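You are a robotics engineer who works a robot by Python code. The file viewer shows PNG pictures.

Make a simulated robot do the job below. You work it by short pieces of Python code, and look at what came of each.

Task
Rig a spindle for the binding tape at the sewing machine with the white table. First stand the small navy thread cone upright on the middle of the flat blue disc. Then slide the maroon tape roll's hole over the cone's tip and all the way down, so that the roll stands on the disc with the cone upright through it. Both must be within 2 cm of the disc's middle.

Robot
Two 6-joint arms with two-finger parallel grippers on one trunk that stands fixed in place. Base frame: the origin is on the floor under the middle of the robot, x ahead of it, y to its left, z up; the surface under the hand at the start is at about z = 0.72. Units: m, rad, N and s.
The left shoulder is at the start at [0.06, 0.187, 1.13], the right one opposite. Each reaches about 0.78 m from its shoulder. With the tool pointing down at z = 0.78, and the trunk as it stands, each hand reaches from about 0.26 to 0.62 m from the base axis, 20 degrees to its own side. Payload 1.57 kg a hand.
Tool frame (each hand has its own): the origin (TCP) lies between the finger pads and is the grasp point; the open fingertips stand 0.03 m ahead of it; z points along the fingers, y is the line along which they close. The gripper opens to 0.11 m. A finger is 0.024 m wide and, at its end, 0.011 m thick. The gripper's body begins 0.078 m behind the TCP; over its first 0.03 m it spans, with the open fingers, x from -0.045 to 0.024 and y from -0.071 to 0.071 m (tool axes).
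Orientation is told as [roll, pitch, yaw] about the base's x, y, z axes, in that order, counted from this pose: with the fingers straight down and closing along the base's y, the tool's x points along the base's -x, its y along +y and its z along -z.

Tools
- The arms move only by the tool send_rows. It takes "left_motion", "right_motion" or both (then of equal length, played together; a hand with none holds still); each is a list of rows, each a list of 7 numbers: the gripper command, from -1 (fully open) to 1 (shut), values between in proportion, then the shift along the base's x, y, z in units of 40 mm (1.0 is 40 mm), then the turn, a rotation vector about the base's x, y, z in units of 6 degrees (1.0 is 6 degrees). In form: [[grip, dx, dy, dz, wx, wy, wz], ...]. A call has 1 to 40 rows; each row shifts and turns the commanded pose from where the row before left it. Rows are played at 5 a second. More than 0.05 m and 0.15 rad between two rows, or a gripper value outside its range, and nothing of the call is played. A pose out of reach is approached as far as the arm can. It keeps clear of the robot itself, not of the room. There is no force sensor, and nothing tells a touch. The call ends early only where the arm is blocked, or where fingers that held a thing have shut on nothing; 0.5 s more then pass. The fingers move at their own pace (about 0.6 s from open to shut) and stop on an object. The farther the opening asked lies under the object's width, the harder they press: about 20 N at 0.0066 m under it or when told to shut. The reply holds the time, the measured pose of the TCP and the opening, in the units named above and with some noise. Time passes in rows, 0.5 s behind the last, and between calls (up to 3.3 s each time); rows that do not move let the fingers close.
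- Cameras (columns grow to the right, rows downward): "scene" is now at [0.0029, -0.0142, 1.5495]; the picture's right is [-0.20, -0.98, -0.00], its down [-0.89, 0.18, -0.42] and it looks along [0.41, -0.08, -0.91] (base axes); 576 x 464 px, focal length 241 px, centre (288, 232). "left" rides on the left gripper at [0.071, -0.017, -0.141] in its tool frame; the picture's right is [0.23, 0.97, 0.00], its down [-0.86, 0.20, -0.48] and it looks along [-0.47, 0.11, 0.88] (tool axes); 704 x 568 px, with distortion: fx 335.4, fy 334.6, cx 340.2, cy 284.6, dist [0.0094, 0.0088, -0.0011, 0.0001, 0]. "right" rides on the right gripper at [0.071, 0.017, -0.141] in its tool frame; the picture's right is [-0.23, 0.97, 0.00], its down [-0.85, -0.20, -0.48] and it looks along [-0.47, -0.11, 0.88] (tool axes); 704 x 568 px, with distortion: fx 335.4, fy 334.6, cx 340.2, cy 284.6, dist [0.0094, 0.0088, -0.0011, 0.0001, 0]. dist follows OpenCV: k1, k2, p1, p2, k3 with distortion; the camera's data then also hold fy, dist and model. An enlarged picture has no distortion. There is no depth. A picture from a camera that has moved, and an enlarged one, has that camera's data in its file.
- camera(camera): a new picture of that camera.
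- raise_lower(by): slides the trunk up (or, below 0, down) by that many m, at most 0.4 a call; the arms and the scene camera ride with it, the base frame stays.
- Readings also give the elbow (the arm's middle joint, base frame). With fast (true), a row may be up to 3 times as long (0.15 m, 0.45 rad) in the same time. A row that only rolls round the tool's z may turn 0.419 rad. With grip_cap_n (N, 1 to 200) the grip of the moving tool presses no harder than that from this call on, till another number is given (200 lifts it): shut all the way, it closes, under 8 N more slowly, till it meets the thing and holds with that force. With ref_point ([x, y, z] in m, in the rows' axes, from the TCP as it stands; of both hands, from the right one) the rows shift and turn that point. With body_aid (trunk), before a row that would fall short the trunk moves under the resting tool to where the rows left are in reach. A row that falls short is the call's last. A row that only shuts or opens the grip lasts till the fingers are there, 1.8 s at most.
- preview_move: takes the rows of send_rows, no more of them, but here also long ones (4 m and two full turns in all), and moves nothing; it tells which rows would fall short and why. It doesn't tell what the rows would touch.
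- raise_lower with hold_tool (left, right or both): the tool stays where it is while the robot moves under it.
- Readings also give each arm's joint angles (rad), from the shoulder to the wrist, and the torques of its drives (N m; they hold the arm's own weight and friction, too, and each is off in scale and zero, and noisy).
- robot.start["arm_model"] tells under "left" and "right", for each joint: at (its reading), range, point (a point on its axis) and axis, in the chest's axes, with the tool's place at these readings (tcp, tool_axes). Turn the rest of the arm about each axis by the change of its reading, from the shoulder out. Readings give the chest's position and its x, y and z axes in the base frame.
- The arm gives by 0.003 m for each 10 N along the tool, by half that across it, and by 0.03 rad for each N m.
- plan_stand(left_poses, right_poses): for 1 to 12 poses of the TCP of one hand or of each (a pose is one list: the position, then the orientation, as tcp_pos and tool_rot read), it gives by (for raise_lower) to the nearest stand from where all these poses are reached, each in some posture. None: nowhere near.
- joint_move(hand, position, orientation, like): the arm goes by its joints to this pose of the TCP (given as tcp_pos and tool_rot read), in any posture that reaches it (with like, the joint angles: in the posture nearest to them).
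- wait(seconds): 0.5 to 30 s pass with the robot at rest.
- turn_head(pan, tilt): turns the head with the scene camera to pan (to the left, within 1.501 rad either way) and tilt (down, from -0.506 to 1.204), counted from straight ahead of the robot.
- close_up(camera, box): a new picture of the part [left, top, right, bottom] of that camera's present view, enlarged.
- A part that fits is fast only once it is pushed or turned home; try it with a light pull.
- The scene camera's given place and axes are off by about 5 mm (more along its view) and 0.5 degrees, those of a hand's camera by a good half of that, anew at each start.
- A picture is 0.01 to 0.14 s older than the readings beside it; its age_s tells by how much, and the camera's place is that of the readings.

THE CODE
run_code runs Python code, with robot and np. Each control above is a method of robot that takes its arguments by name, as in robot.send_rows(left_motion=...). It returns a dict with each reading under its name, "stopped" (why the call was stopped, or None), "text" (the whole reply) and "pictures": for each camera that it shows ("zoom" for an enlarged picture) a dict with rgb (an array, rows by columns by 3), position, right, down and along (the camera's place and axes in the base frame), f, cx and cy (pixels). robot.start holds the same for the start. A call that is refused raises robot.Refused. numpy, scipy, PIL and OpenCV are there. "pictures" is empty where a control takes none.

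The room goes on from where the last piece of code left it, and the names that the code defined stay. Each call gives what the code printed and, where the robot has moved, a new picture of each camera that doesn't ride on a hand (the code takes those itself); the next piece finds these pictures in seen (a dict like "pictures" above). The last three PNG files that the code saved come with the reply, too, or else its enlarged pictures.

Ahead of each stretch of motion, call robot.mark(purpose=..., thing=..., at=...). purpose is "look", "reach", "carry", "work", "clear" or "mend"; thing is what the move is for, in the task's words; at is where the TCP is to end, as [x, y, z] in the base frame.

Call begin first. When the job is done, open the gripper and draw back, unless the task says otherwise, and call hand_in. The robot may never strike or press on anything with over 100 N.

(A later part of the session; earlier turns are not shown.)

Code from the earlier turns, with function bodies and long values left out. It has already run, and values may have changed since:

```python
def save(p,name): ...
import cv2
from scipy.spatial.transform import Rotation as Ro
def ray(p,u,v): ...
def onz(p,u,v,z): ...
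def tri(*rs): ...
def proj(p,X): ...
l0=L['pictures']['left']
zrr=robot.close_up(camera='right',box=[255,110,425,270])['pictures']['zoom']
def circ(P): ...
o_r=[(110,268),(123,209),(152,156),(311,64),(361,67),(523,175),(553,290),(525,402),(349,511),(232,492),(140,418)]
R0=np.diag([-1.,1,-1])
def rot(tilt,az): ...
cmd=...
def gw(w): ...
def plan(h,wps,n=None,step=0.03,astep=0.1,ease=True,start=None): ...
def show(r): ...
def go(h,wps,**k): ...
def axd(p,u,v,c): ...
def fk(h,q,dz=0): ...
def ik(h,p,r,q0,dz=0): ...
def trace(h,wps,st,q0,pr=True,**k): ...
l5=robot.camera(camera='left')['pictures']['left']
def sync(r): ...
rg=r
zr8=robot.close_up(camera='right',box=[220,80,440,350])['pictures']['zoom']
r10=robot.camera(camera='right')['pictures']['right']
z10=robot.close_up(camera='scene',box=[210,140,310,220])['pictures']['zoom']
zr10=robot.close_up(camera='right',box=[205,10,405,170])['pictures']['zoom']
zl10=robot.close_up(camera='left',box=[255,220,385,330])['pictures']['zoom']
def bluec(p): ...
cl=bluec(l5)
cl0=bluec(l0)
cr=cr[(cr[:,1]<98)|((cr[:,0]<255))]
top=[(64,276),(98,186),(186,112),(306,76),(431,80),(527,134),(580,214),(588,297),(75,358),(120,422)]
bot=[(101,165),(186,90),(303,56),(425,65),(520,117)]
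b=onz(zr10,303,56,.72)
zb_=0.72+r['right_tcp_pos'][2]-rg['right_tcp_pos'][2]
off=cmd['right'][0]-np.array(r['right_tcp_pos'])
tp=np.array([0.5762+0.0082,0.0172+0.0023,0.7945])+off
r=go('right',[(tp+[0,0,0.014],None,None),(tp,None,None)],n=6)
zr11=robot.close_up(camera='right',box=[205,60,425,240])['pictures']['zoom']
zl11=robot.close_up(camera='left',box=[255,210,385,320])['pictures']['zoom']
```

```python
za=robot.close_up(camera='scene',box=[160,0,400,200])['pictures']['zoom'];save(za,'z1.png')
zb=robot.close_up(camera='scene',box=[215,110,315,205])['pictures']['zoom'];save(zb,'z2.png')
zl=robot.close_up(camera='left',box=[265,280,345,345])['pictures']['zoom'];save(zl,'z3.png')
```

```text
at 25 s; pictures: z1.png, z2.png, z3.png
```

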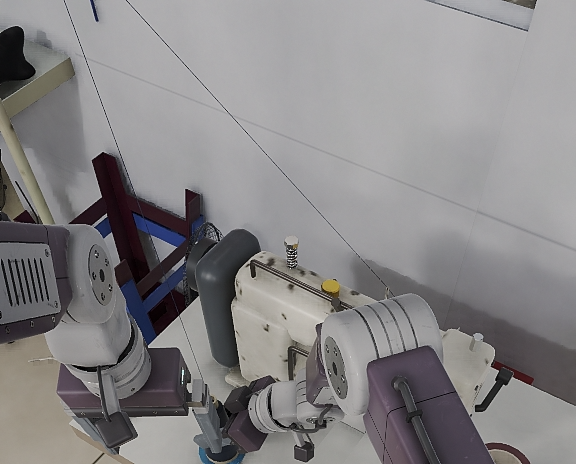

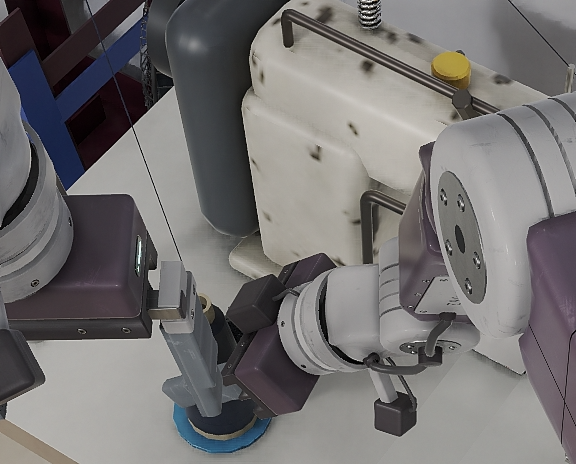

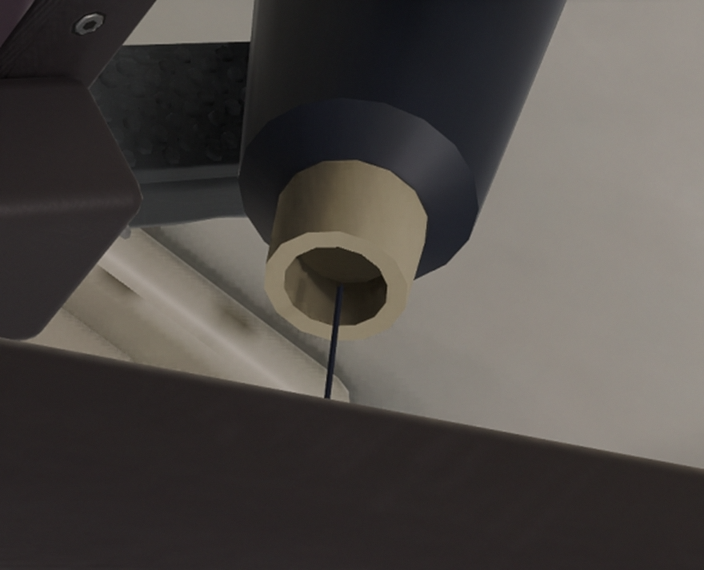

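```python
RC=np.array([0.389,-0.392]);RR=rot(20,43)
st=[cmd['right'][0].copy(),cmd['right'][1],gw(.085)]
back=[([0.535,-0.051,0.872],rot(48,55),gw(.09)),([0.425,-0.18,0.975],rot(34,50),gw(.10)),([0.35,-0.32,0.985],rot(24,45),-1),([0.381,-0.3995,0.885],RR,-1)]
rows,end,Q=trace('right',back,st,r['right_joint angles'],step=0.038)
print(ik('right',np.r_[RC,0.80],RR,Q[-1]))
st2=[np.r_[RC,0.80],RR,1]
car2=[([0.385,-0.396,0.825],None,None),([0.338,-0.335,0.895],None,None),([0.42,-0.17,0.955],None,None),([0.585,0.019,0.965],None,None)]
rows2,end2,Q2=trace('right',car2,st2,Q[-1],step=0.035)
print(ik('right',np.array([0.585,0.019,0.804]),RR,Q2[-1]))
```

```text
[0.5784 0.0103 0.805 ] [-0.12  1.27  0.    1.44  1.87  0.62 -2.58] 0.0
[ 0.5708 -0.0011  0.8187] [-0.09  1.21  0.    1.52  1.87  0.64 -2.61] 0.0
[ 0.5613 -0.0149  0.8345] [-0.06  1.14  0.    1.61  1.87  0.65 -2.64] 0.0
[ 0.55   -0.0309  0.8519] [-0.02  1.07  0.    1.71  1.85  0.67 -2.67] 0.0
[ 0.5367 -0.0488  0.8699] [ 0.02  0.99  0.    1.81  1.83  0.69 -2.69] 0.0
[ 0.5211 -0.0682  0.8893] [ 0.06  0.89  0.    1.9   1.77  0.67 -2.66] 0.0
[ 0.5029 -0.0886  0.9112] [ 0.11  0.78  0.    2.    1.69  0.64 -2.6 ] 0.0
[ 0.4828 -0.1102  0.9334] [ 0.15  0.66  0.    2.08  1.57  0.62 -2.51] 0.0
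[ 0.4618 -0.1333  0.9535] [ 0.21  0.55  0.    2.15  1.42  0.6  -2.4 ] 0.0
[ 0.4411 -0.158   0.9685] [ 0.27  0.46  0.    2.2   1.27  0.6  -2.29] 0.0
[ 0.4216 -0.185   0.9757] [ 0.35  0.4   0.    2.24  1.14  0.61 -2.21] 0.0
[ 0.3999 -0.2163  0.9793] [ 0.45  0.35  0.    2.26  1.01  0.63 -2.17] 0.0
[ 0.3778 -0.2501  0.9821] [ 0.56  0.32  0.    2.27  0.89  0.66 -2.14] 0.0
[ 0.3602 -0.2826  0.984 ] [ 0.66  0.31  0.    2.25  0.78  0.69 -2.11] 0.0
[ 0.3508 -0.3108  0.9849] [ 0.73  0.32  0.    2.2   0.69  0.72 -2.07] 0.0
[ 0.3505 -0.3333  0.982 ] [ 0.77  0.36  0.    2.14  0.63  0.74 -2.04] 0.0
[ 0.3532 -0.3525  0.9674] [ 0.79  0.43  0.    2.09  0.62  0.72 -2.06] 0.0
[ 0.3583 -0.3686  0.9461] [ 0.81  0.52  0.    2.04  0.62  0.69 -2.08] 0.0
[ 0.3653 -0.3817  0.9232] [ 0.81  0.61  0.    1.98  0.63  0.66 -2.09] 0.0
[ 0.3733 -0.392   0.9021] [ 0.81  0.69  0.    1.92  0.64  0.63 -2.1 ] 0.0
[ 0.381  -0.3995  0.885 ] [ 0.8   0.76  0.    1.87  0.64  0.61 -2.1 ] 0.0
(array([ 0.7717,  1.0084,  0.    ,  1.7941,  0.8551,  0.4698, -2.3171]), 0.0)
[ 0.3872 -0.3951  0.814 ] [ 0.78  0.97  0.    1.81  0.81  0.49 -2.28] 0.0
[ 0.3837 -0.3957  0.8293] [ 0.79  0.92  0.    1.84  0.78  0.51 -2.25] 0.0
[ 0.3748 -0.39    0.8456] [ 0.79  0.85  0.    1.9   0.77  0.51 -2.25] 0.0
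[ 0.3607 -0.3765  0.8629] [ 0.8   0.76  0.    2.01  0.8   0.5  -2.28] 0.0
[ 0.3459 -0.3572  0.8797] [ 0.79  0.67  0.    2.13  0.84  0.48 -2.32] 0.0
[ 0.338  -0.336   0.8943] [ 0.76  0.59  0.    2.22  0.88  0.46 -2.32] 0.0
[ 0.3409 -0.3143  0.9072] [ 0.69  0.52  0.    2.28  0.89  0.45 -2.28] 0.0
[ 0.3499 -0.2887  0.9201] [ 0.6   0.46  0.    2.31  0.89  0.44 -2.18] 0.0
[ 0.3639 -0.2603  0.932 ] [ 0.49  0.42  0.    2.32  0.88  0.43 -2.05] 0.0
[ 0.3814 -0.2304  0.9424] [ 0.36  0.39  0.    2.3   0.84  0.43 -1.88] 0.0
[ 0.4003 -0.2005  0.9502] [ 0.24  0.38  0.    2.25  0.78  0.42 -1.7 ] 0.0
[ 0.4185 -0.1724  0.9548] [ 0.14  0.4   0.    2.2   0.72  0.42 -1.53] 0.0
[ 0.4358 -0.1462  0.9571] [ 0.05  0.43  0.    2.13  0.65  0.42 -1.38] 0.0
[ 0.4541 -0.1209  0.9591] [-0.03  0.47  0.    2.04  0.57  0.43 -1.22] 0.0
[ 0.473  -0.0968  0.9608] [-0.1   0.51  0.    1.94  0.5   0.45 -1.08] 0.0
[ 0.492  -0.0742  0.9622] [-0.15  0.57  0.    1.83  0.43  0.49 -0.95] 0.0
[ 0.5108 -0.0533  0.9632] [-0.2   0.62  0.    1.72  0.36  0.53 -0.84] 0.0
[ 0.5289 -0.0343  0.964 ] [-0.23  0.69  0.    1.59  0.31  0.58 -0.76] 0.0
[ 0.5458 -0.0174  0.9645] [-0.26  0.75  0.    1.46  0.27  0.64 -0.69] 0.0
[ 0.5611 -0.0027  0.9648] [-0.28  0.81  0.    1.34  0.24  0.69 -0.63] 0.0
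[0.5743 0.0094 0.965 ] [-0.3   0.87  0.    1.22  0.22  0.75 -0.59] 0.0
[0.585 0.019 0.965] [-0.31  0.92  0.    1.11  0.2   0.8  -0.56] 0.0
(array([-0.3119,  1.2749,  0.    ,  1.0572,  0.3016,  0.5109, -0.6802]), 0.0)
at 25 s; pictures: none, as the robot has not moved
```

```python
robot.mark(purpose='clear',thing='small navy thread cone',at=[0.535,-0.051,0.872])
r=robot.send_rows(right_motion=[[gw(.085),0,0,0,0,0,0]]);cmd['right'][2]=gw(.085);show(r)
assert r['right_grip_width']>0.075
rowsR,endR,X=plan('right',back,step=0.038)
rowsL,endL,XL=plan('left',[([0.42,0.17,0.985],rot(32,-45),None)],n=12)
rowsL=rowsL+[[-1,0,0,0,0,0,0]]*(len(rowsR)-len(rowsL))
t=robot.preview_move(right_motion=rowsR,left_motion=rowsL)['text'];assert 'every row' in t,t
robot.mark(purpose='reach',thing='maroon tape roll',at=[0.389,-0.392,0.80])
r=robot.send_rows(right_motion=rowsR,left_motion=rowsL);cmd['right']=endR;cmd['left']=endL;show(r)
r12=robot.camera(camera='right')['pictures']['right'];save(r12,'r.png')
l12=robot.camera(camera='left')['pictures']['left'];save(l12,'l.png')
z12=robot.close_up(camera='scene',box=[215,150,285,210])['pictures']['zoom'];save(z12,'z1.png')
```

```text
stopped: None t 26.4
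left [0.4098, 0.0774, 1.0298] [-0.045, -0.152, -0.213] 0.11 cmd [0.4109 0.075  1.0298]
   q [-0.286, 0.267, 0.0, 1.958, 0.049, 0.759, 0.038] tau [0.31, -8.31, -0.38, -4.53, -0.02, -0.15, 0.08]
right [0.5843, 0.0189, 0.7915] [0.001, -0.839, 0.96] 0.0846 cmd [0.5842 0.0193 0.794 ]
   q [-0.138, 1.323, 0.0, 1.374, 1.874, 0.609, -2.559] tau [-0.08, -12.85, -0.03, -3.04, 0.27, 0.83, 0.2]
stopped: None t 31.7
left [0.4178, 0.1714, 0.9848] [0.003, -0.56, -0.788] 0.11 cmd [0.42  0.17  0.985]
   q [0.278, 0.314, 0.0, 2.3, 1.166, 0.529, -2.098] tau [0.48, -8.63, -0.42, -3.19, 0.28, 0.26, 0.0]
right [0.3805, -0.3973, 0.8865] [-0.007, -0.349, 0.756] 0.1078 cmd [ 0.381  -0.3995  0.885 ]
   q [0.799, 0.744, 0.0, 1.887, 0.651, 0.6, -2.114] tau [-0.23, -10.79, 0.07, -1.93, 0.26, 0.21, 0.2]
at 32 s; pictures: scene, r.png, l.png, z1.png
```

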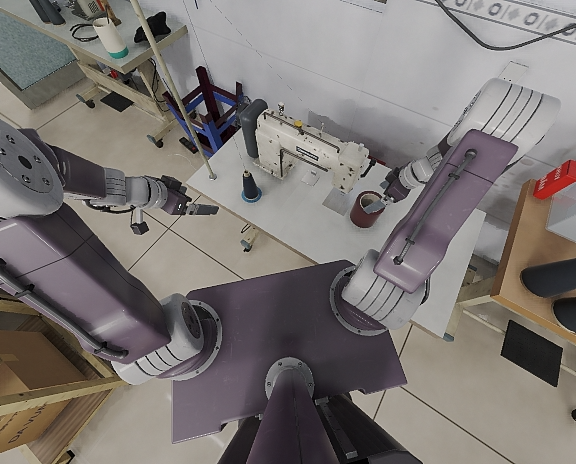

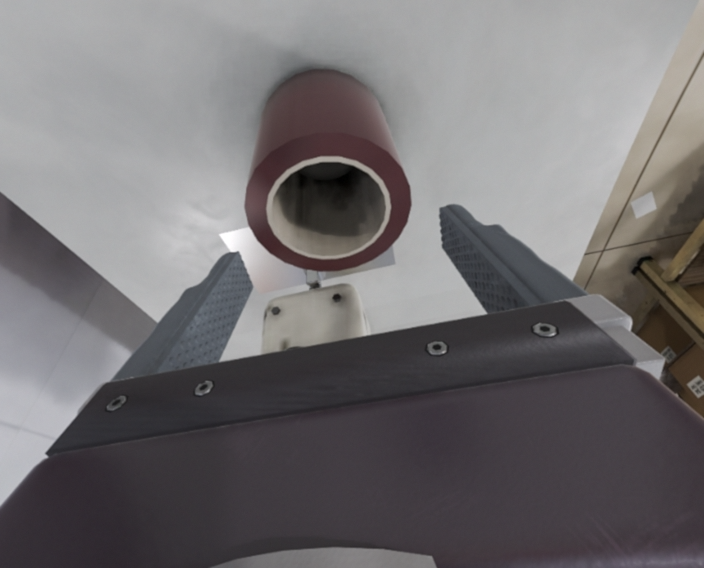

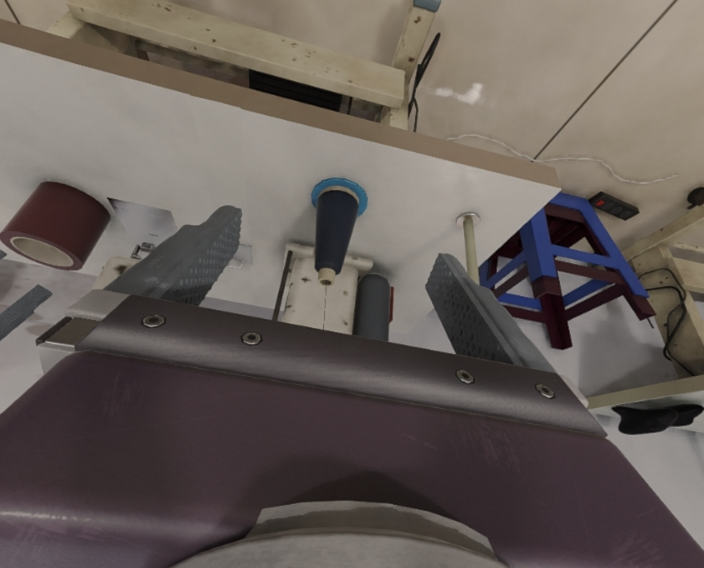

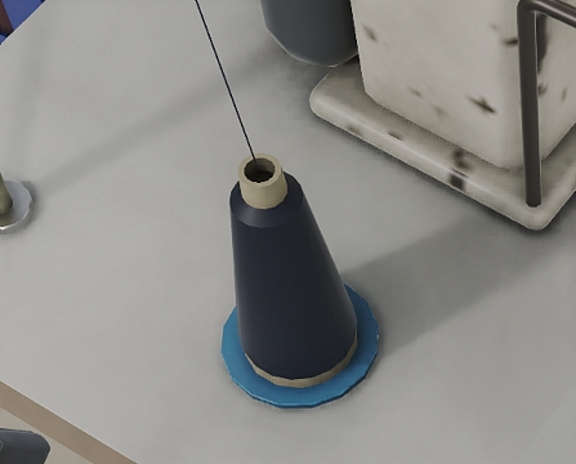

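```python
zr12=robot.close_up(camera='right',box=[200,60,480,285])['pictures']['zoom'];save(zr12,'z1.png')
zl12=robot.close_up(camera='left',box=[265,170,415,295])['pictures']['zoom'];save(zl12,'z2.png')
r12r=r
```

```text
at 32 s; pictures: z1.png, z2.png
```

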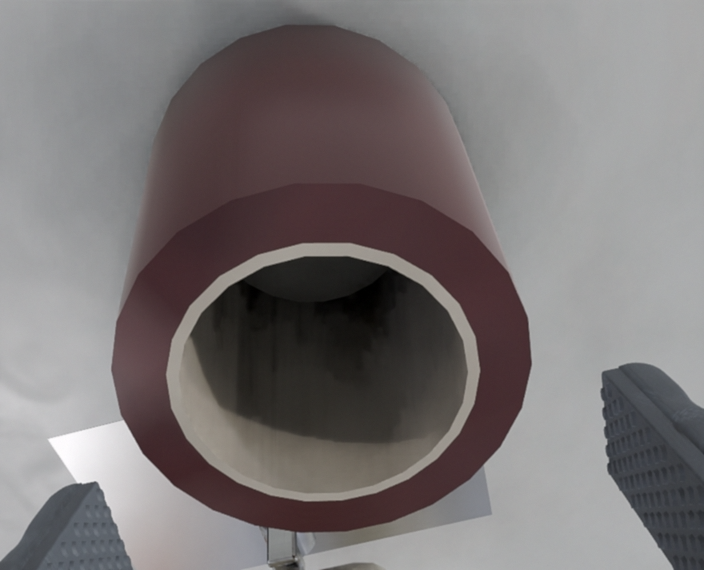

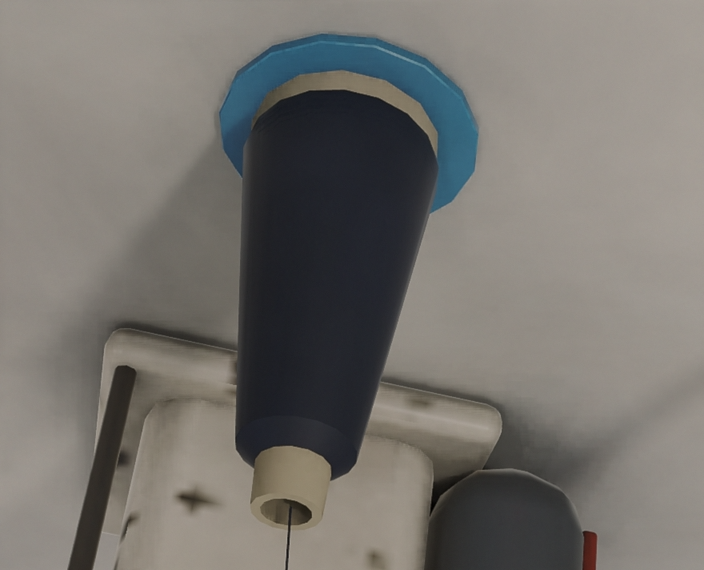

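```python
ot=[(111,369),(117,317),(141,268),(181,227),(235,198),(295,183),(359,184),(419,203),(470,235),(507,277),(527,323),(532,362),(521,416),(122,418),(183,493),(276,529),(325,532)]
it=[(180,378),(190,326),(243,278),(313,256),(351,256),(420,283),(464,342),(468,374),(444,436),(389,480),(318,494),(249,479),(198,437)]
ob=[(168,103),(195,68),(236,39),(286,25),(332,26),(380,40),(421,70),(446,106)]
for z in(.822,.825,.828,.831):print(z,circ([onz(zr12,*p,z) for p in ot]),circ([onz(zr12,*p,z) for p in it]),circ([onz(zrr,*p,z) for p in o_r]))
print(circ([onz(zr12,*p,.72) for p in ob]))
def toolframe(r,h='right'):return np.array(r[h+'_tcp_pos']),Ro.from_euler('xyz',r[h+'_tool_rot']).as_matrix()@R0
p,Rm=toolframe(r)
for uv in[(96,482),(85,484),(603,372),(617,367)]:
    o,d=ray(zr12,*uv);o=Rm.T@(o-p);d=Rm.T@d;print(uv,o+d*(0.03-o[2])/d[2])
print('cone L',circ([onz(zl12,*p,.724) for p in[(255,113),(268,93),(295,77),(331,70),(369,75),(405,91),(428,113),(438,138)]]),'disc',circ([onz(zl12,*p,.724) for p in[(220,120),(238,79),(275,53),(324,41),(377,46),(425,65),(461,97),(478,135),(474,172),(452,201),(224,150)]]))
print('tip',tri(ray(zl12,286,511),ray(z12,260,169)),onz(zl12,286,511,.861))
```

```text
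0.822 (array([ 0.3897, -0.3941]), np.float64(0.0508), 0.0004) (array([ 0.3896, -0.3939]), np.float64(0.0353), 0.0002) (array([ 0.3915, -0.3923]), np.float64(0.0515), 0.0006)
0.825 (array([ 0.3878, -0.3954]), np.float64(0.0499), 0.0004) (array([ 0.3878, -0.3952]), np.float64(0.0347), 0.0002) (array([ 0.3908, -0.3921]), np.float64(0.051), 0.0006)
0.828 (array([ 0.386 , -0.3966]), np.float64(0.049), 0.0004) (array([ 0.3859, -0.3964]), np.float64(0.0341), 0.0002) (array([ 0.3901, -0.3919]), np.float64(0.0504), 0.0006)
0.831 (array([ 0.3841, -0.3978]), np.float64(0.0481), 0.0004) (array([ 0.3841, -0.3976]), np.float64(0.0334), 0.0002) (array([ 0.3894, -0.3917]), np.float64(0.0499), 0.0006)
(array([ 0.3907, -0.3934]), np.float64(0.0517), 0.0002)
(96, 482) [ 0.0146 -0.0533  0.03  ]
(85, 484) [ 0.0147 -0.0558  0.03  ]
(603, 372) [0.014 0.056 0.03 ]
(617, 367) [0.0144 0.0588 0.03  ]
cone L (array([0.5826, 0.0221]), np.float64(0.0296), 0.0001) disc (array([0.5833, 0.023 ]), np.float64(0.041), 0.0002)
tip (array([0.5837, 0.0199, 0.8573]), [0.001501168189262501, 0.0015011681892627175]) [0.5811 0.0234 0.861 ]
at 32 s; pictures: none, as the robot has not moved
```

```python
RC=np.array([0.391,-0.3948]);fw=np.array([np.cos(np.radians(43)),np.sin(np.radians(43))]);lat=np.array([-fw[1],fw[0]])
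off=cmd['right'][0]-np.array(r['right_tcp_pos'])
rows,end,X=plan('right',[(np.r_[RC-0.008*fw,0.861]+off*0.7,None,-1)],n=4)
rows[0][0]=gw(.104)
r=robot.send_rows(right_motion=rows);cmd['right']=end;show(r)
zr13=robot.close_up(camera='right',box=[190,90,490,333])['pictures']['zoom'];save(zr13,'z1.png')
print((np.array(r['right_tcp_pos'][:2])-RC)@lat)
```

```text
stopped: None t 32.8
left [0.4179, 0.1713, 0.9847] [0.003, -0.56, -0.788] 0.11 cmd [0.42  0.17  0.985]
   q [0.278, 0.314, 0.0, 2.3, 1.166, 0.529, -2.098] tau [0.44, -8.44, -0.24, -3.47, 0.26, 0.35, 0.05]
right [0.3849, -0.4004, 0.859] [-0.001, -0.347, 0.754] 0.1098 cmd [ 0.3855 -0.4018  0.8599]
   q [0.796, 0.831, 0.0, 1.847, 0.691, 0.565, -2.159] tau [-0.29, -11.22, 0.18, -1.9, 0.23, 0.21, 0.1]
6.460926731388688e-05
at 33 s; pictures: scene, z1.png
```

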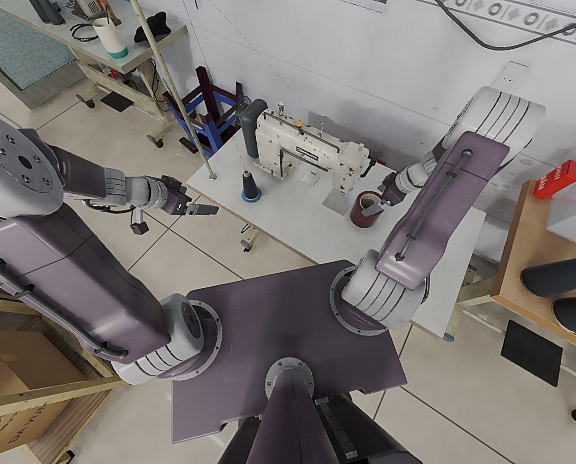

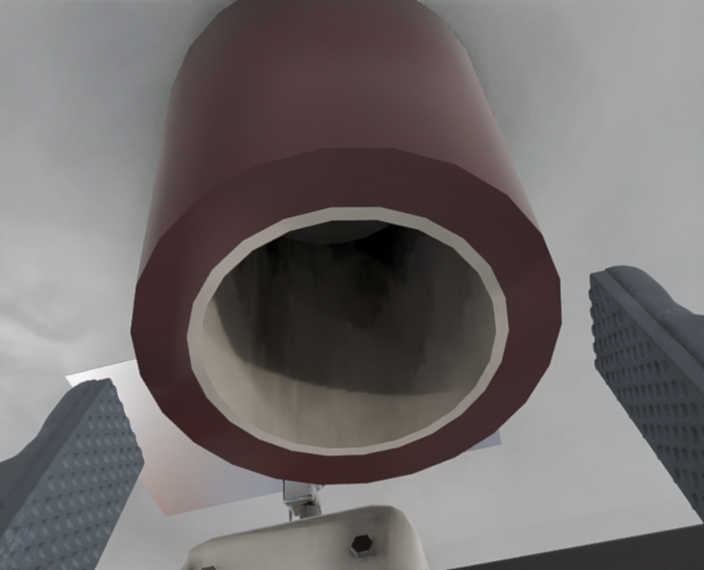

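```python
ot=[(131,330),(135,289),(159,239),(202,196),(258,166),(322,149),(390,148),(452,164),(505,194),(541,233),(559,279),(561,321),(547,371),(146,377),(171,421),(232,464),(332,483),(430,467),(510,423)]
c=circ([onz(zr13,*p,.822) for p in ot]);print(c)
p,Rm=toolframe(r);ys=[]
for uv in[(110,379),(591,275)]:
    o,d=ray(zr13,*uv);o=Rm.T@(o-p);d=Rm.T@d;ys.append((o+d*(0.03-o[2])/d[2])[1])
e=(Rm.T@(np.r_[c[0],.822]-p))[1]-np.mean(ys);print(ys,e)
assert abs(e)<0.002
off=cmd['right'][0]-p
r=go('right',[(np.r_[RC+e*lat-0.002*fw,0.796]+off,None,-1)],n=7)
zr14=robot.close_up(camera='right',box=[170,90,510,380])['pictures']['zoom'];save(zr14,'z1.png')
z14=robot.close_up(camera='scene',box=[335,175,410,236])['pictures']['zoom'];save(z14,'z2.png')
```

```text
(array([ 0.3903, -0.3951]), np.float64(0.0506), 0.0004)
[np.float64(-0.05560628927965314), np.float64(0.05608432521930086)] -1.697388051786965e-05
stopped: None t 34.6
left [0.4179, 0.1713, 0.9847] [0.003, -0.56, -0.788] 0.11 cmd [0.42  0.17  0.985]
   q [0.278, 0.314, 0.0, 2.3, 1.166, 0.529, -2.098] tau [0.44, -8.11, -0.12, -3.19, 0.25, 0.34, 0.05]
right [0.3904, -0.3956, 0.7957] [-0.001, -0.347, 0.754] 0.1098 cmd [ 0.3901 -0.3976  0.797 ]
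   q [0.778, 1.025, 0.0, 1.775, 0.848, 0.471, -2.321] tau [0.02, -11.68, 0.08, -1.25, 0.22, 0.25, 0.18]
at 35 s; pictures: scene, z1.png, z2.png
```

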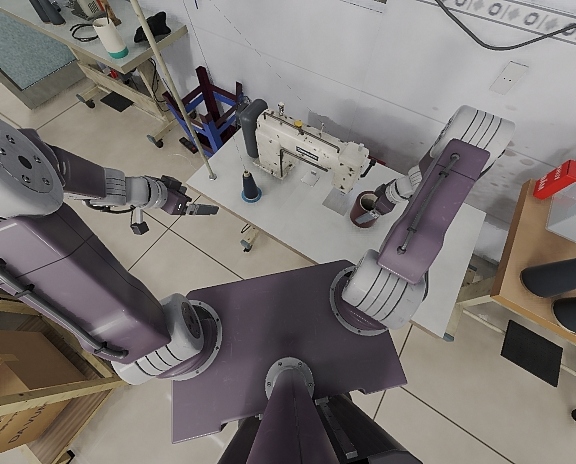

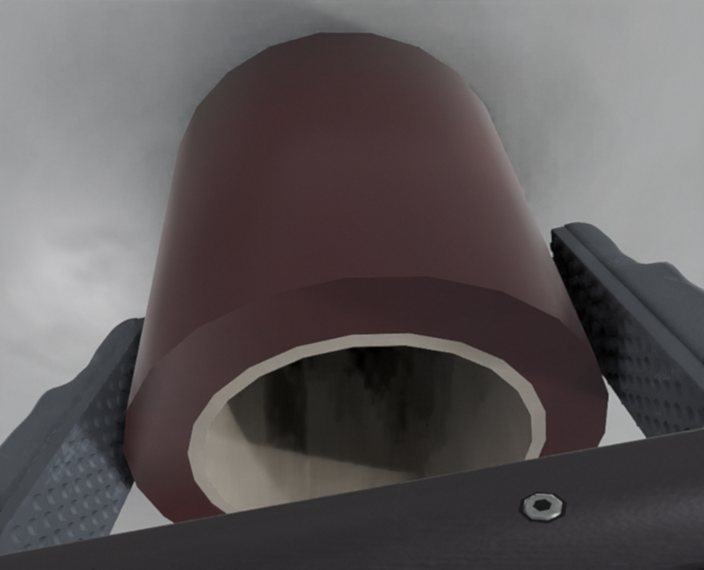

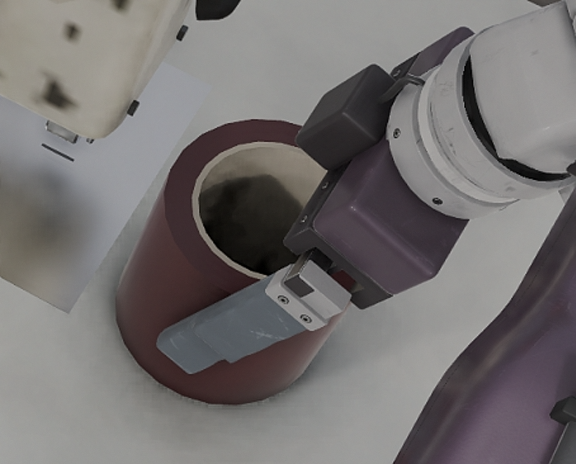

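```python
r=robot.send_rows(right_motion=[[1,0,0,0,0,0,0]]);cmd['right'][2]=1.0;show(r);rg2=r
zr15=robot.close_up(camera='right',box=[170,90,510,380])['pictures']['zoom'];save(zr15,'z1.png')
assert 0.094<r['right_grip_width']<0.104
robot.mark(purpose='carry',thing='maroon tape roll',at=[0.584,0.019,0.955])
r=go('right',[([0.387,-0.399,0.815],None,None),([0.368,-0.387,0.84],None,None)],n=5)
zr16=robot.close_up(camera='right',box=[170,90,510,380])['pictures']['zoom'];save(zr16,'z2.png')
```

```text
stopped: None t 35.6
left [0.4179, 0.1715, 0.9847] [0.004, -0.562, -0.786] 0.11 cmd [0.42  0.17  0.985]
   q [0.278, 0.314, 0.0, 2.3, 1.166, 0.529, -2.098] tau [0.38, -8.21, -0.07, -3.34, 0.26, 0.32, 0.02]
right [0.3903, -0.3956, 0.7958] [-0.001, -0.347, 0.754] 0.1027 cmd [ 0.3901 -0.3976  0.797 ]
   q [0.78, 1.025, 0.0, 1.773, 0.845, 0.473, -2.32] tau [0.3, -11.6, 0.01, -1.66, 0.24, 0.28, 0.15]
stopped: None t 37.1
left [0.4178, 0.1714, 0.9847] [0.003, -0.559, -0.787] 0.11 cmd [0.42  0.17  0.985]
   q [0.278, 0.314, 0.0, 2.3, 1.166, 0.529, -2.098] tau [0.34, -8.39, -0.37, -3.22, 0.24, 0.33, 0.02]
right [0.3674, -0.3874, 0.8376] [0.0, -0.347, 0.753] 0.1028 cmd [ 0.368 -0.387  0.84 ]
   q [0.805, 0.853, 0.0, 1.939, 0.824, 0.483, -2.321] tau [0.43, -11.46, -0.1, -1.83, 0.29, 0.33, 0.19]
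at 37 s; pictures: scene, z1.png, z2.png
```

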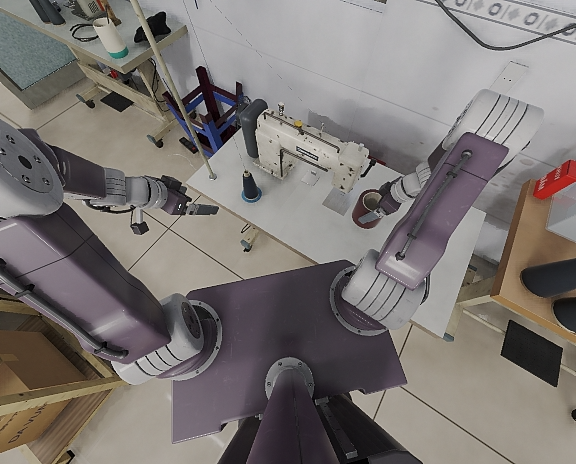

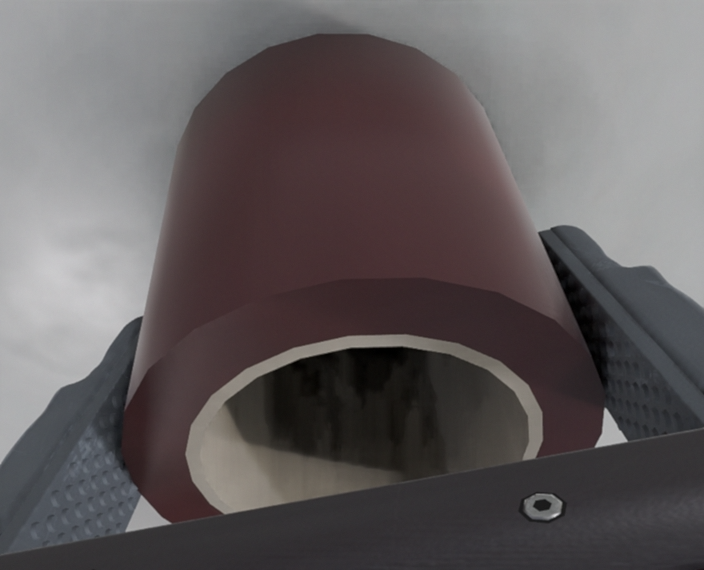

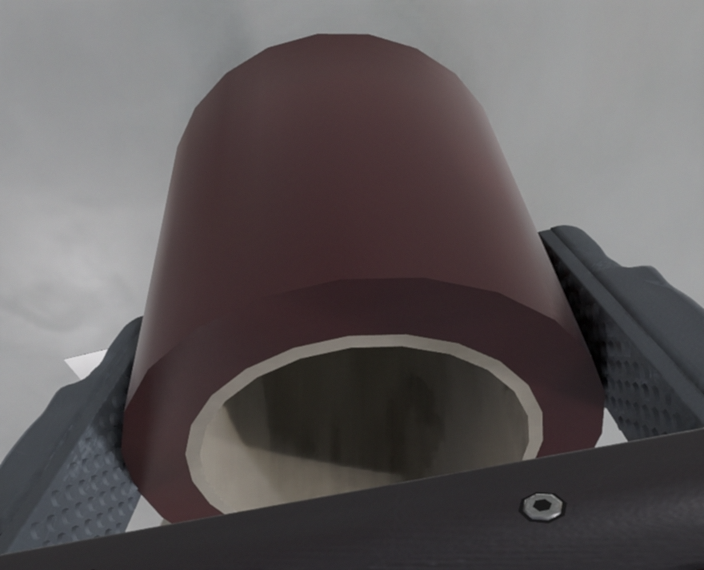

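```python
car2=[([0.33,-0.325,0.865],None,None),([0.40,-0.20,0.895],None,None),([0.505,-0.068,0.957],None,None),([0.584,0.019,0.957],None,None)]
rows2,end2,Q2=trace('right',car2,cmd['right'],r['right_joint angles'],pr=False,n=28);print(Q2.min(0),Q2.max(0))
t=robot.preview_move(right_motion=rows2)['text'];assert 'every row' in t,t
r=go('right',car2,n=28)
r17=robot.camera(camera='right')['pictures']['right'];save(r17,'r.png')
zl17=robot.close_up(camera='left',box=[230,165,440,345])['pictures']['zoom'];save(zl17,'z1.png')
z17=robot.close_up(camera='scene',box=[200,125,305,210])['pictures']['zoom'];save(z17,'z2.png')
```

```text
[-0.3125  0.5307  0.      1.1256  0.2086  0.3063 -2.623 ] [ 0.8035  0.9326  0.      2.354   1.3358  0.7761 -0.5645]
stopped: None t 43.6
left [0.4191, 0.1721, 0.9844] [0.0, -0.563, -0.786] 0.11 cmd [0.42  0.17  0.985]
   q [0.279, 0.312, 0.0, 2.302, 1.166, 0.529, -2.1] tau [0.48, -8.2, -0.17, -3.44, 0.28, 0.34, 0.0]
right [0.5845, 0.0219, 0.9552] [-0.001, -0.347, 0.754] 0.1027 cmd [0.584 0.019 0.957]
   q [-0.316, 0.929, 0.0, 1.131, 0.206, 0.773, -0.564] tau [0.41, -14.21, 0.24, -5.04, 0.23, -0.39, 0.16]
at 44 s; pictures: scene, r.png, z1.png, z2.png
```

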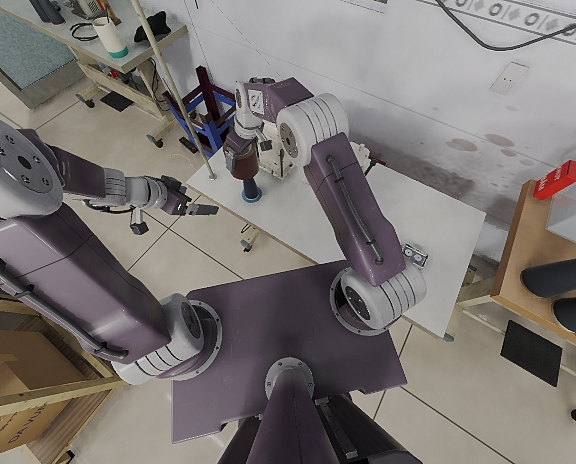

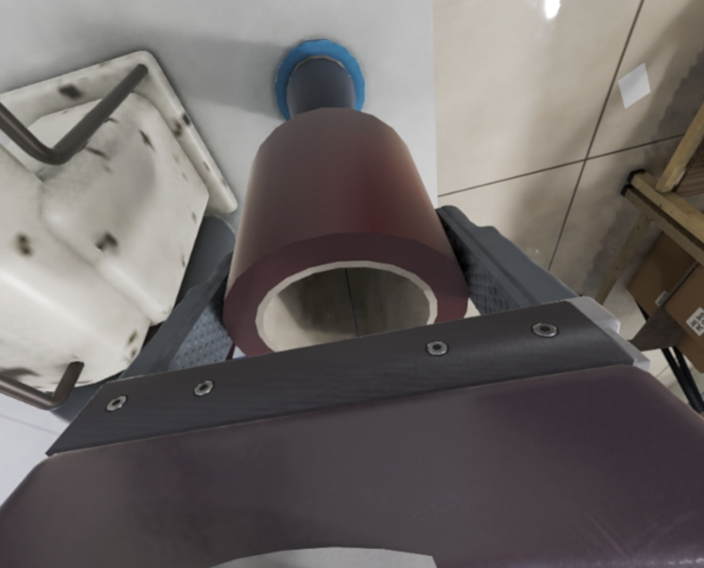

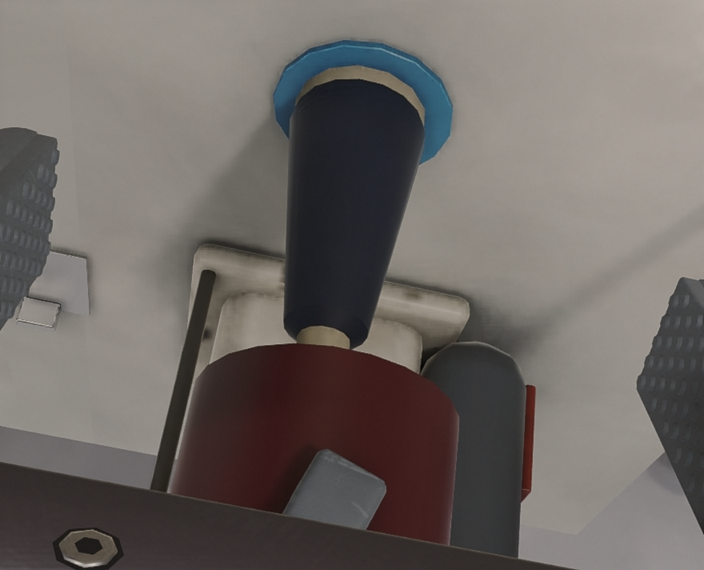

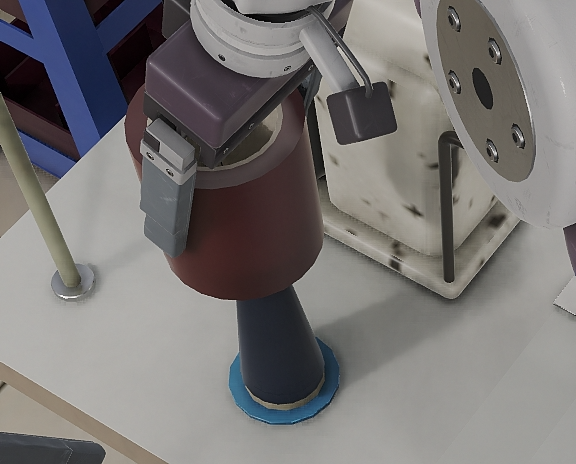

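```python
zr17=robot.close_up(camera='right',box=[250,25,400,146])['pictures']['zoom'];save(zr17,'z1.png')
zr17b=robot.close_up(camera='right',box=[170,90,510,380])['pictures']['zoom'];save(zr17b,'z2.png')
C=np.array([0.584,0.02])
print('L cone',[axd(zl17,*p,C) for p in[(289,125),(424,135),(284,318),(369,326)]])
print('L roll',[axd(zl17,*p,C) for p in[(195,388),(459,418),(172,490),(450,541)]])
print('S cone',[axd(z17,*p,C) for p in[(240,372),(325,360),(237,303),(294,288)]])
print('S roll',[axd(z17,*p,C) for p in[(124,135),(303,105),(325,225)]])
print('thread',axd(r17,347,272,C),axd(r17,357,332,C))
```

```text
L cone [(-0.0312, 0.7398), (0.0295, 0.7314), (-0.0174, 0.8391), (0.017, 0.8361)]
L roll [(-0.0455, 0.8795), (0.0562, 0.8754), (-0.0453, 0.9216), (0.0569, 0.9255)]
S cone [(0.031, 0.734), (-0.0324, 0.7263), (0.0198, 0.8119), (-0.0205, 0.8151)]
S roll [(0.0562, 0.9841), (-0.0468, 0.9788), (-0.0483, 0.8753)]
thread (0.0023, 0.9539) (0.0033, 0.9884)
at 44 s; pictures: z1.png, z2.png
```

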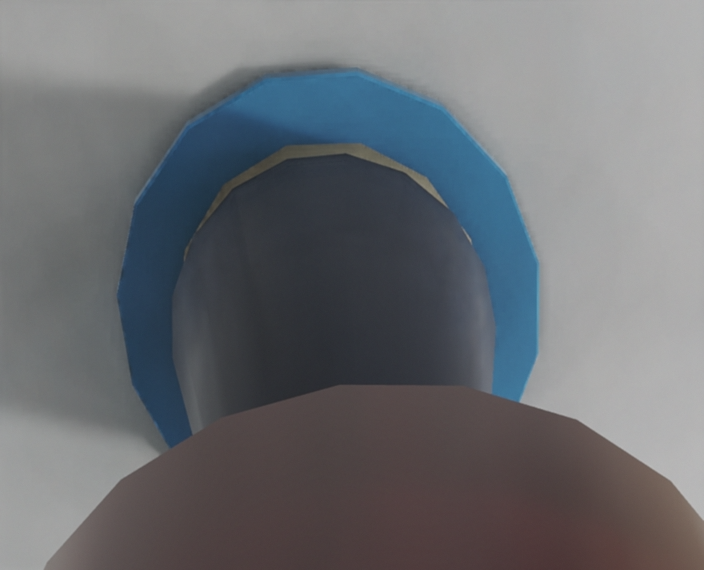

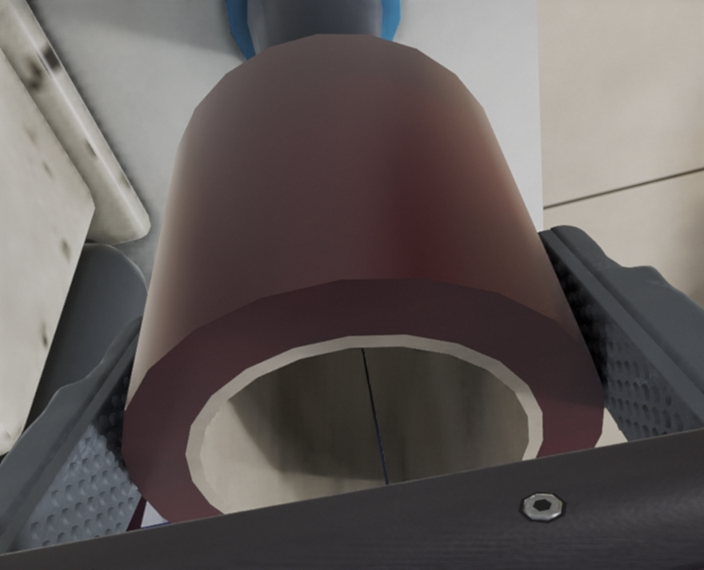

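```python
dz=r['right_tcp_pos'][2]-rg2['right_tcp_pos'][2]
cc=circ([onz(zr17,*p,.724) for p in[(186,245),(221,185),(285,145),(360,143),(428,178),(470,236)]])
rb=circ([onz(zr17b,*p,.72+dz) for p in[(177,148),(194,108),(226,73),(269,47),(319,34),(372,35),(421,50),(459,77),(484,110)]])
rt=circ([onz(zr17b,*p,.822+dz) for p in[(122,446),(128,406),(160,362),(206,325),(272,295),(344,279),(425,279),(498,294),(560,326),(590,362),(604,408)]])
print(cc,rb,rt)
d=np.array([-0.004,-0.0045])
assert np.linalg.norm(cc[0]-rb[0]-d)<0.004
tp=cmd['right'][0]+np.r_[d,0]
robot.mark(purpose='work',thing='maroon tape roll',at=[0.5805,0.0174,0.80])
r=go('right',[(np.r_[tp[:2],0.935],None,None),(np.r_[tp[:2],0.862],None,None)],n=9)
zl18=robot.close_up(camera='left',box=[230,165,440,345])['pictures']['zoom'];save(zl18,'z1.png')
z18=robot.close_up(camera='scene',box=[210,145,290,210])['pictures']['zoom'];save(z18,'z2.png')
zr18=robot.close_up(camera='right',box=[170,50,510,380])['pictures']['zoom'];save(zr18,'z3.png')
```

```text
(array([0.5837, 0.0175]), np.float64(0.0306), 0.0001) (array([0.5885, 0.023 ]), np.float64(0.0524), 0.0001) (array([0.5876, 0.0222]), np.float64(0.0511), 0.0002)
stopped: None t 45.9
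left [0.4191, 0.1721, 0.9845] [0.0, -0.563, -0.786] 0.11 cmd [0.42  0.17  0.985]
   q [0.279, 0.312, 0.0, 2.302, 1.166, 0.529, -2.1] tau [0.57, -8.4, -0.39, -3.39, 0.26, 0.32, 0.02]
right [0.5804, 0.0161, 0.8623] [-0.001, -0.345, 0.754] 0.1027 cmd [0.58   0.0145 0.862 ]
   q [-0.311, 1.094, 0.0, 1.192, 0.279, 0.555, -0.66] tau [-0.14, -14.89, 0.05, -4.36, 0.14, -0.36, 0.19]
at 46 s; pictures: scene, z1.png, z2.png, z3.png
```

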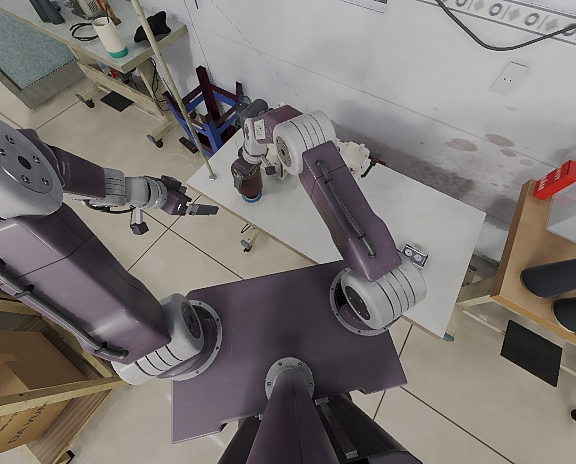

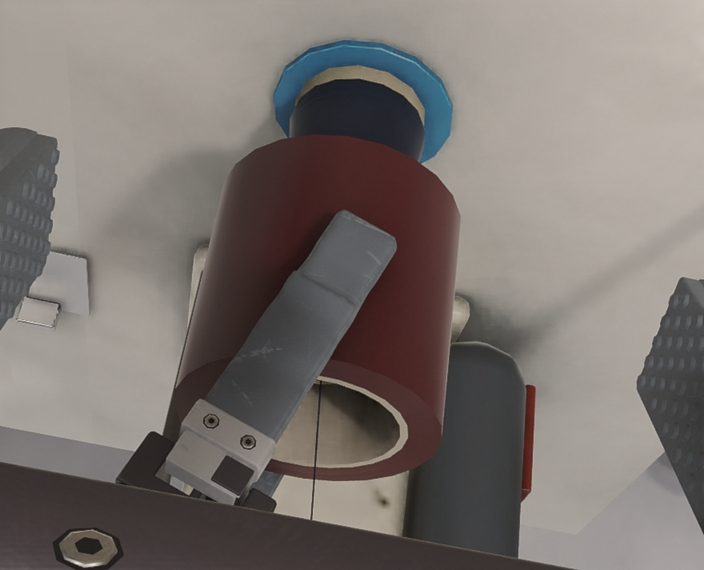

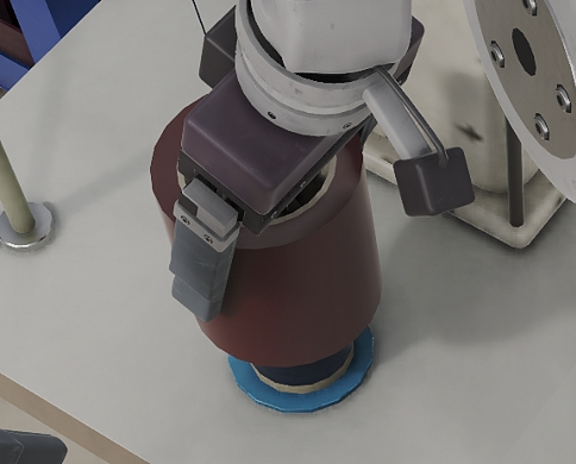

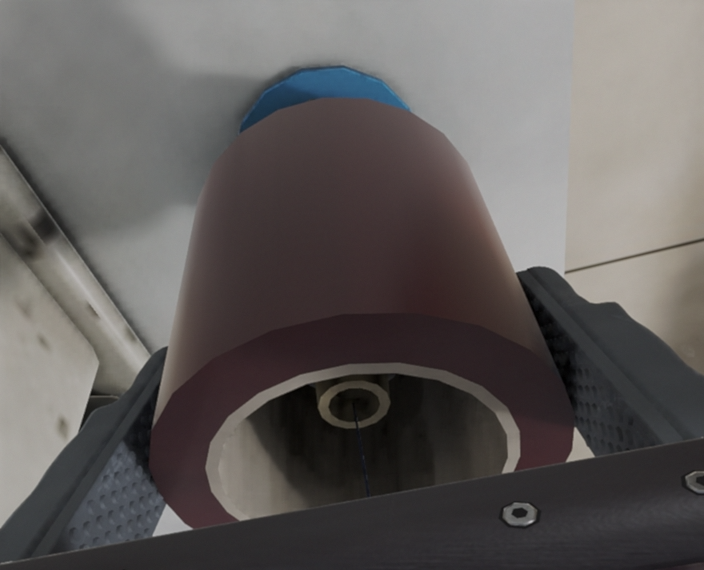

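```python
a=[axd(zl18,*p,C) for p in[(231,172),(459,212),(174,395),(443,428)]];print('L roll',a)
b=[axd(z18,*p,C) for p in[(152,185),(362,150),(382,290)]];print('S roll',b)
dz=r['right_tcp_pos'][2]-rg2['right_tcp_pos'][2]
rt=circ([onz(zr18,*p,.822+dz) for p in[(150,460),(155,424),(183,385),(223,353),(281,327),(344,314),(415,314),(479,327),(534,355),(560,387),(572,427)]]);print(rt,onz(zr18,353,404,.861),axd(zr18,353,404,rt[0]))
assert abs((a[0][0]+a[1][0])/2+0.0007)<0.002 and abs(axd(zr18,353,404,rt[0])[0])<0.002
off=cmd['right'][0]-np.array(r['right_tcp_pos'])
tp=np.array([0.5806,0.0163,0.7995])+off
r=go('right',[(tp,None,None)],n=9)
zl19=robot.close_up(camera='left',box=[230,155,440,335])['pictures']['zoom'];save(zl19,'z1.png')
z19=robot.close_up(camera='scene',box=[210,145,290,210])['pictures']['zoom'];save(z19,'z2.png')
zr19=robot.close_up(camera='right',box=[170,50,510,380])['pictures']['zoom'];save(zr19,'z3.png')
```

```text
L roll [(-0.0511, 0.7754), (0.0486, 0.775), (-0.0524, 0.8848), (0.0506, 0.8799)]
S roll [(0.0517, 0.8816), (-0.0523, 0.876), (-0.0514, 0.7599)]
(array([0.5793, 0.016 ]), np.float64(0.0495), 0.0001) [0.5842 0.0183 0.861 ] (-0.0009, 0.8658)
stopped: None t 48.0
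left [0.4188, 0.1721, 0.9846] [0.002, -0.563, -0.786] 0.11 cmd [0.42  0.17  0.985]
   q [0.279, 0.312, 0.0, 2.302, 1.166, 0.529, -2.1] tau [0.32, -7.72, -0.26, -3.49, 0.3, 0.31, 0.06]
right [0.581, 0.0139, 0.7979] [-0.001, -0.347, 0.753] 0.1027 cmd [0.5802 0.0147 0.7992]
   q [-0.307, 1.258, 0.0, 1.114, 0.325, 0.473, -0.716] tau [0.18, -14.17, 0.23, -3.82, 0.03, -0.38, 0.22]
at 48 s; pictures: scene, z1.png, z2.png, z3.png
```

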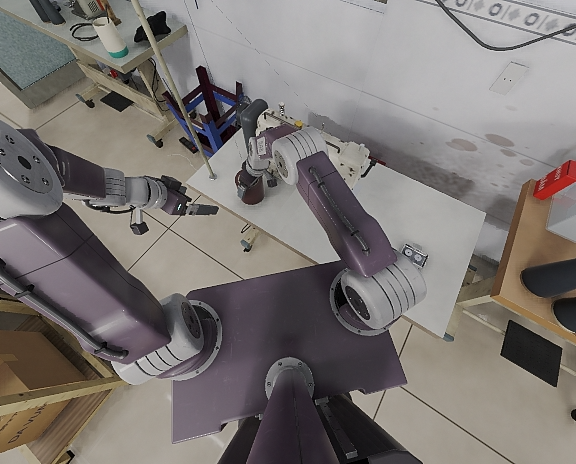

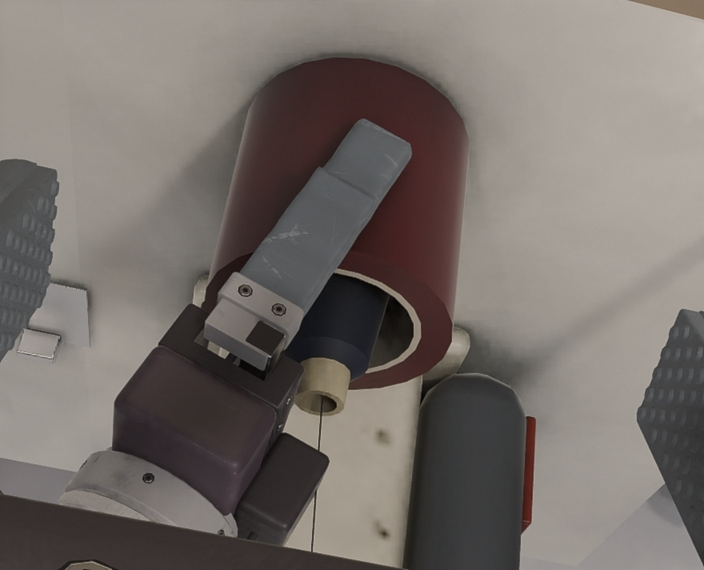

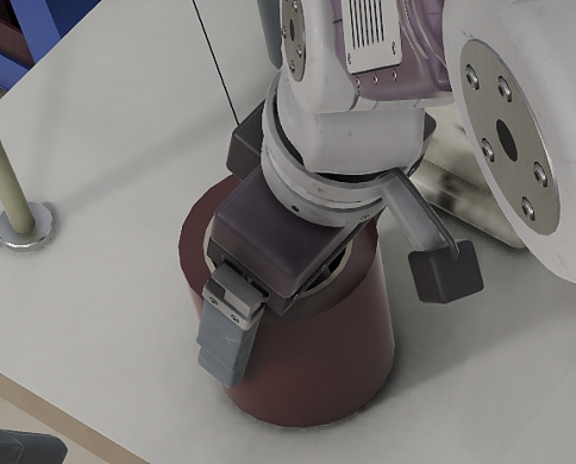

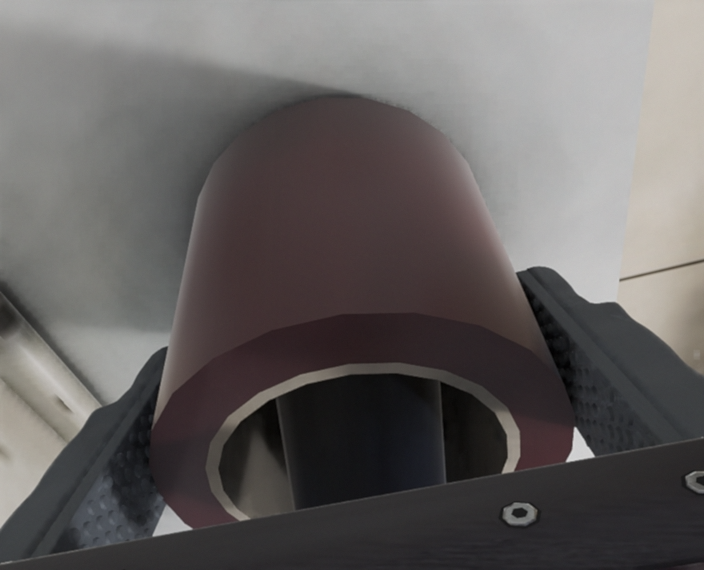

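```python
pts=[(248,106),(262,86),(283,70),(308,60),(337,57),(367,58),(397,66),(425,79),(448,98),(463,118),(469,137)]
for z in(.72,.724,.728):print(z,circ([onz(zl19,*p,z) for p in pts]))
print('disc same cam',circ([onz(zl18,*p,.724) for p in[(274,102),(287,72),(313,54),(346,45),(383,49),(417,62),(441,85),(453,112),(450,138),(435,158)]]))
rt=circ([onz(zr19,*p,.822+0.0021) for p in[(150,460),(155,424),(183,385),(223,353),(281,327),(344,314),(415,314),(479,327),(534,355),(560,387),(572,427)]])
print(rt,[axd(zr19,*p,rt[0]) for p in[(277,402),(441,384),(295,505),(445,480)]])
print(fk('right',r['right_joint angles'])[0],fk('right',rg2['right_joint angles'])[0],r['chest position'],rg2['chest position'])
```

```text
0.72 (array([0.5859, 0.0154]), np.float64(0.0526), 0.0002)
0.724 (array([0.5827, 0.0182]), np.float64(0.052), 0.0002)
0.728 (array([0.5795, 0.021 ]), np.float64(0.0513), 0.0002)
disc same cam (array([0.5847, 0.021 ]), np.float64(0.0413), 0.0003)
(array([0.5828, 0.0173]), np.float64(0.0503), 0.0001) [(-0.0214, 0.801), (0.0235, 0.8017), (-0.0169, 0.8328), (0.019, 0.8308)]
[0.5793 0.0143 0.8007] [ 0.3891 -0.3968  0.7961] [0.0019, 0.0017, 1.1293] [0.0006, -0.001, 1.1286]
at 48 s; pictures: none, as the robot has not moved
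```

```python
p0=cmd['right'][0].copy();e1=p0+np.r_[-0.07*fw,0.14]
robot.mark(purpose='clear',thing='maroon tape roll',at=e1.tolist())
r=robot.send_rows(right_motion=[[-1,0,0,0,0,0,0]]);cmd['right'][2]=-1.0;show(r)
assert r['right_grip_width']>0.108
r=go('right',[(p0+np.r_[-0.024*fw,0.06],None,-1),(e1,None,-1)],n=9)
zl20=robot.close_up(camera='left',box=[230,155,440,335])['pictures']['zoom'];save(zl20,'z1.png')
z20=robot.close_up(camera='scene',box=[215,150,285,210])['pictures']['zoom'];save(z20,'z2.png')
zr20=robot.close_up(camera='right',box=[220,90,440,290])['pictures']['zoom'];save(zr20,'z3.png')
```

```text
stopped: None t 48.5
left [0.419, 0.172, 0.9844] [0.0, -0.563, -0.786] 0.11 cmd [0.42  0.17  0.985]
   q [0.279, 0.312, 0.0, 2.302, 1.166, 0.529, -2.1] tau [0.47, -8.44, -0.1, -3.32, 0.24, 0.32, 0.07]
right [0.5801, 0.0149, 0.7977] [-0.001, -0.345, 0.753] 0.1098 cmd [0.5802 0.0147 0.7992]
   q [-0.307, 1.262, 0.0, 1.112, 0.325, 0.473, -0.716] tau [0.14, -13.81, 0.07, -3.56, 0.13, -0.37, 0.18]
stopped: None t 50.7
left [0.4187, 0.1718, 0.9846] [0.0, -0.563, -0.786] 0.11 cmd [0.42  0.17  0.985]
   q [0.278, 0.314, 0.0, 2.3, 1.164, 0.531, -2.098] tau [0.02, -8.5, -0.45, -3.26, 0.25, 0.28, 0.07]
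right [0.5284, -0.0319, 0.9387] [-0.001, -0.347, 0.754] 0.1098 cmd [ 0.529  -0.033   0.9392]
   q [-0.237, 0.733, 0.0, 1.613, 0.346, 0.513, -0.796] tau [0.28, -11.18, 0.26, -4.03, 0.12, -0.22, 0.24]
at 51 s; pictures: scene, z1.png, z2.png, z3.png
```

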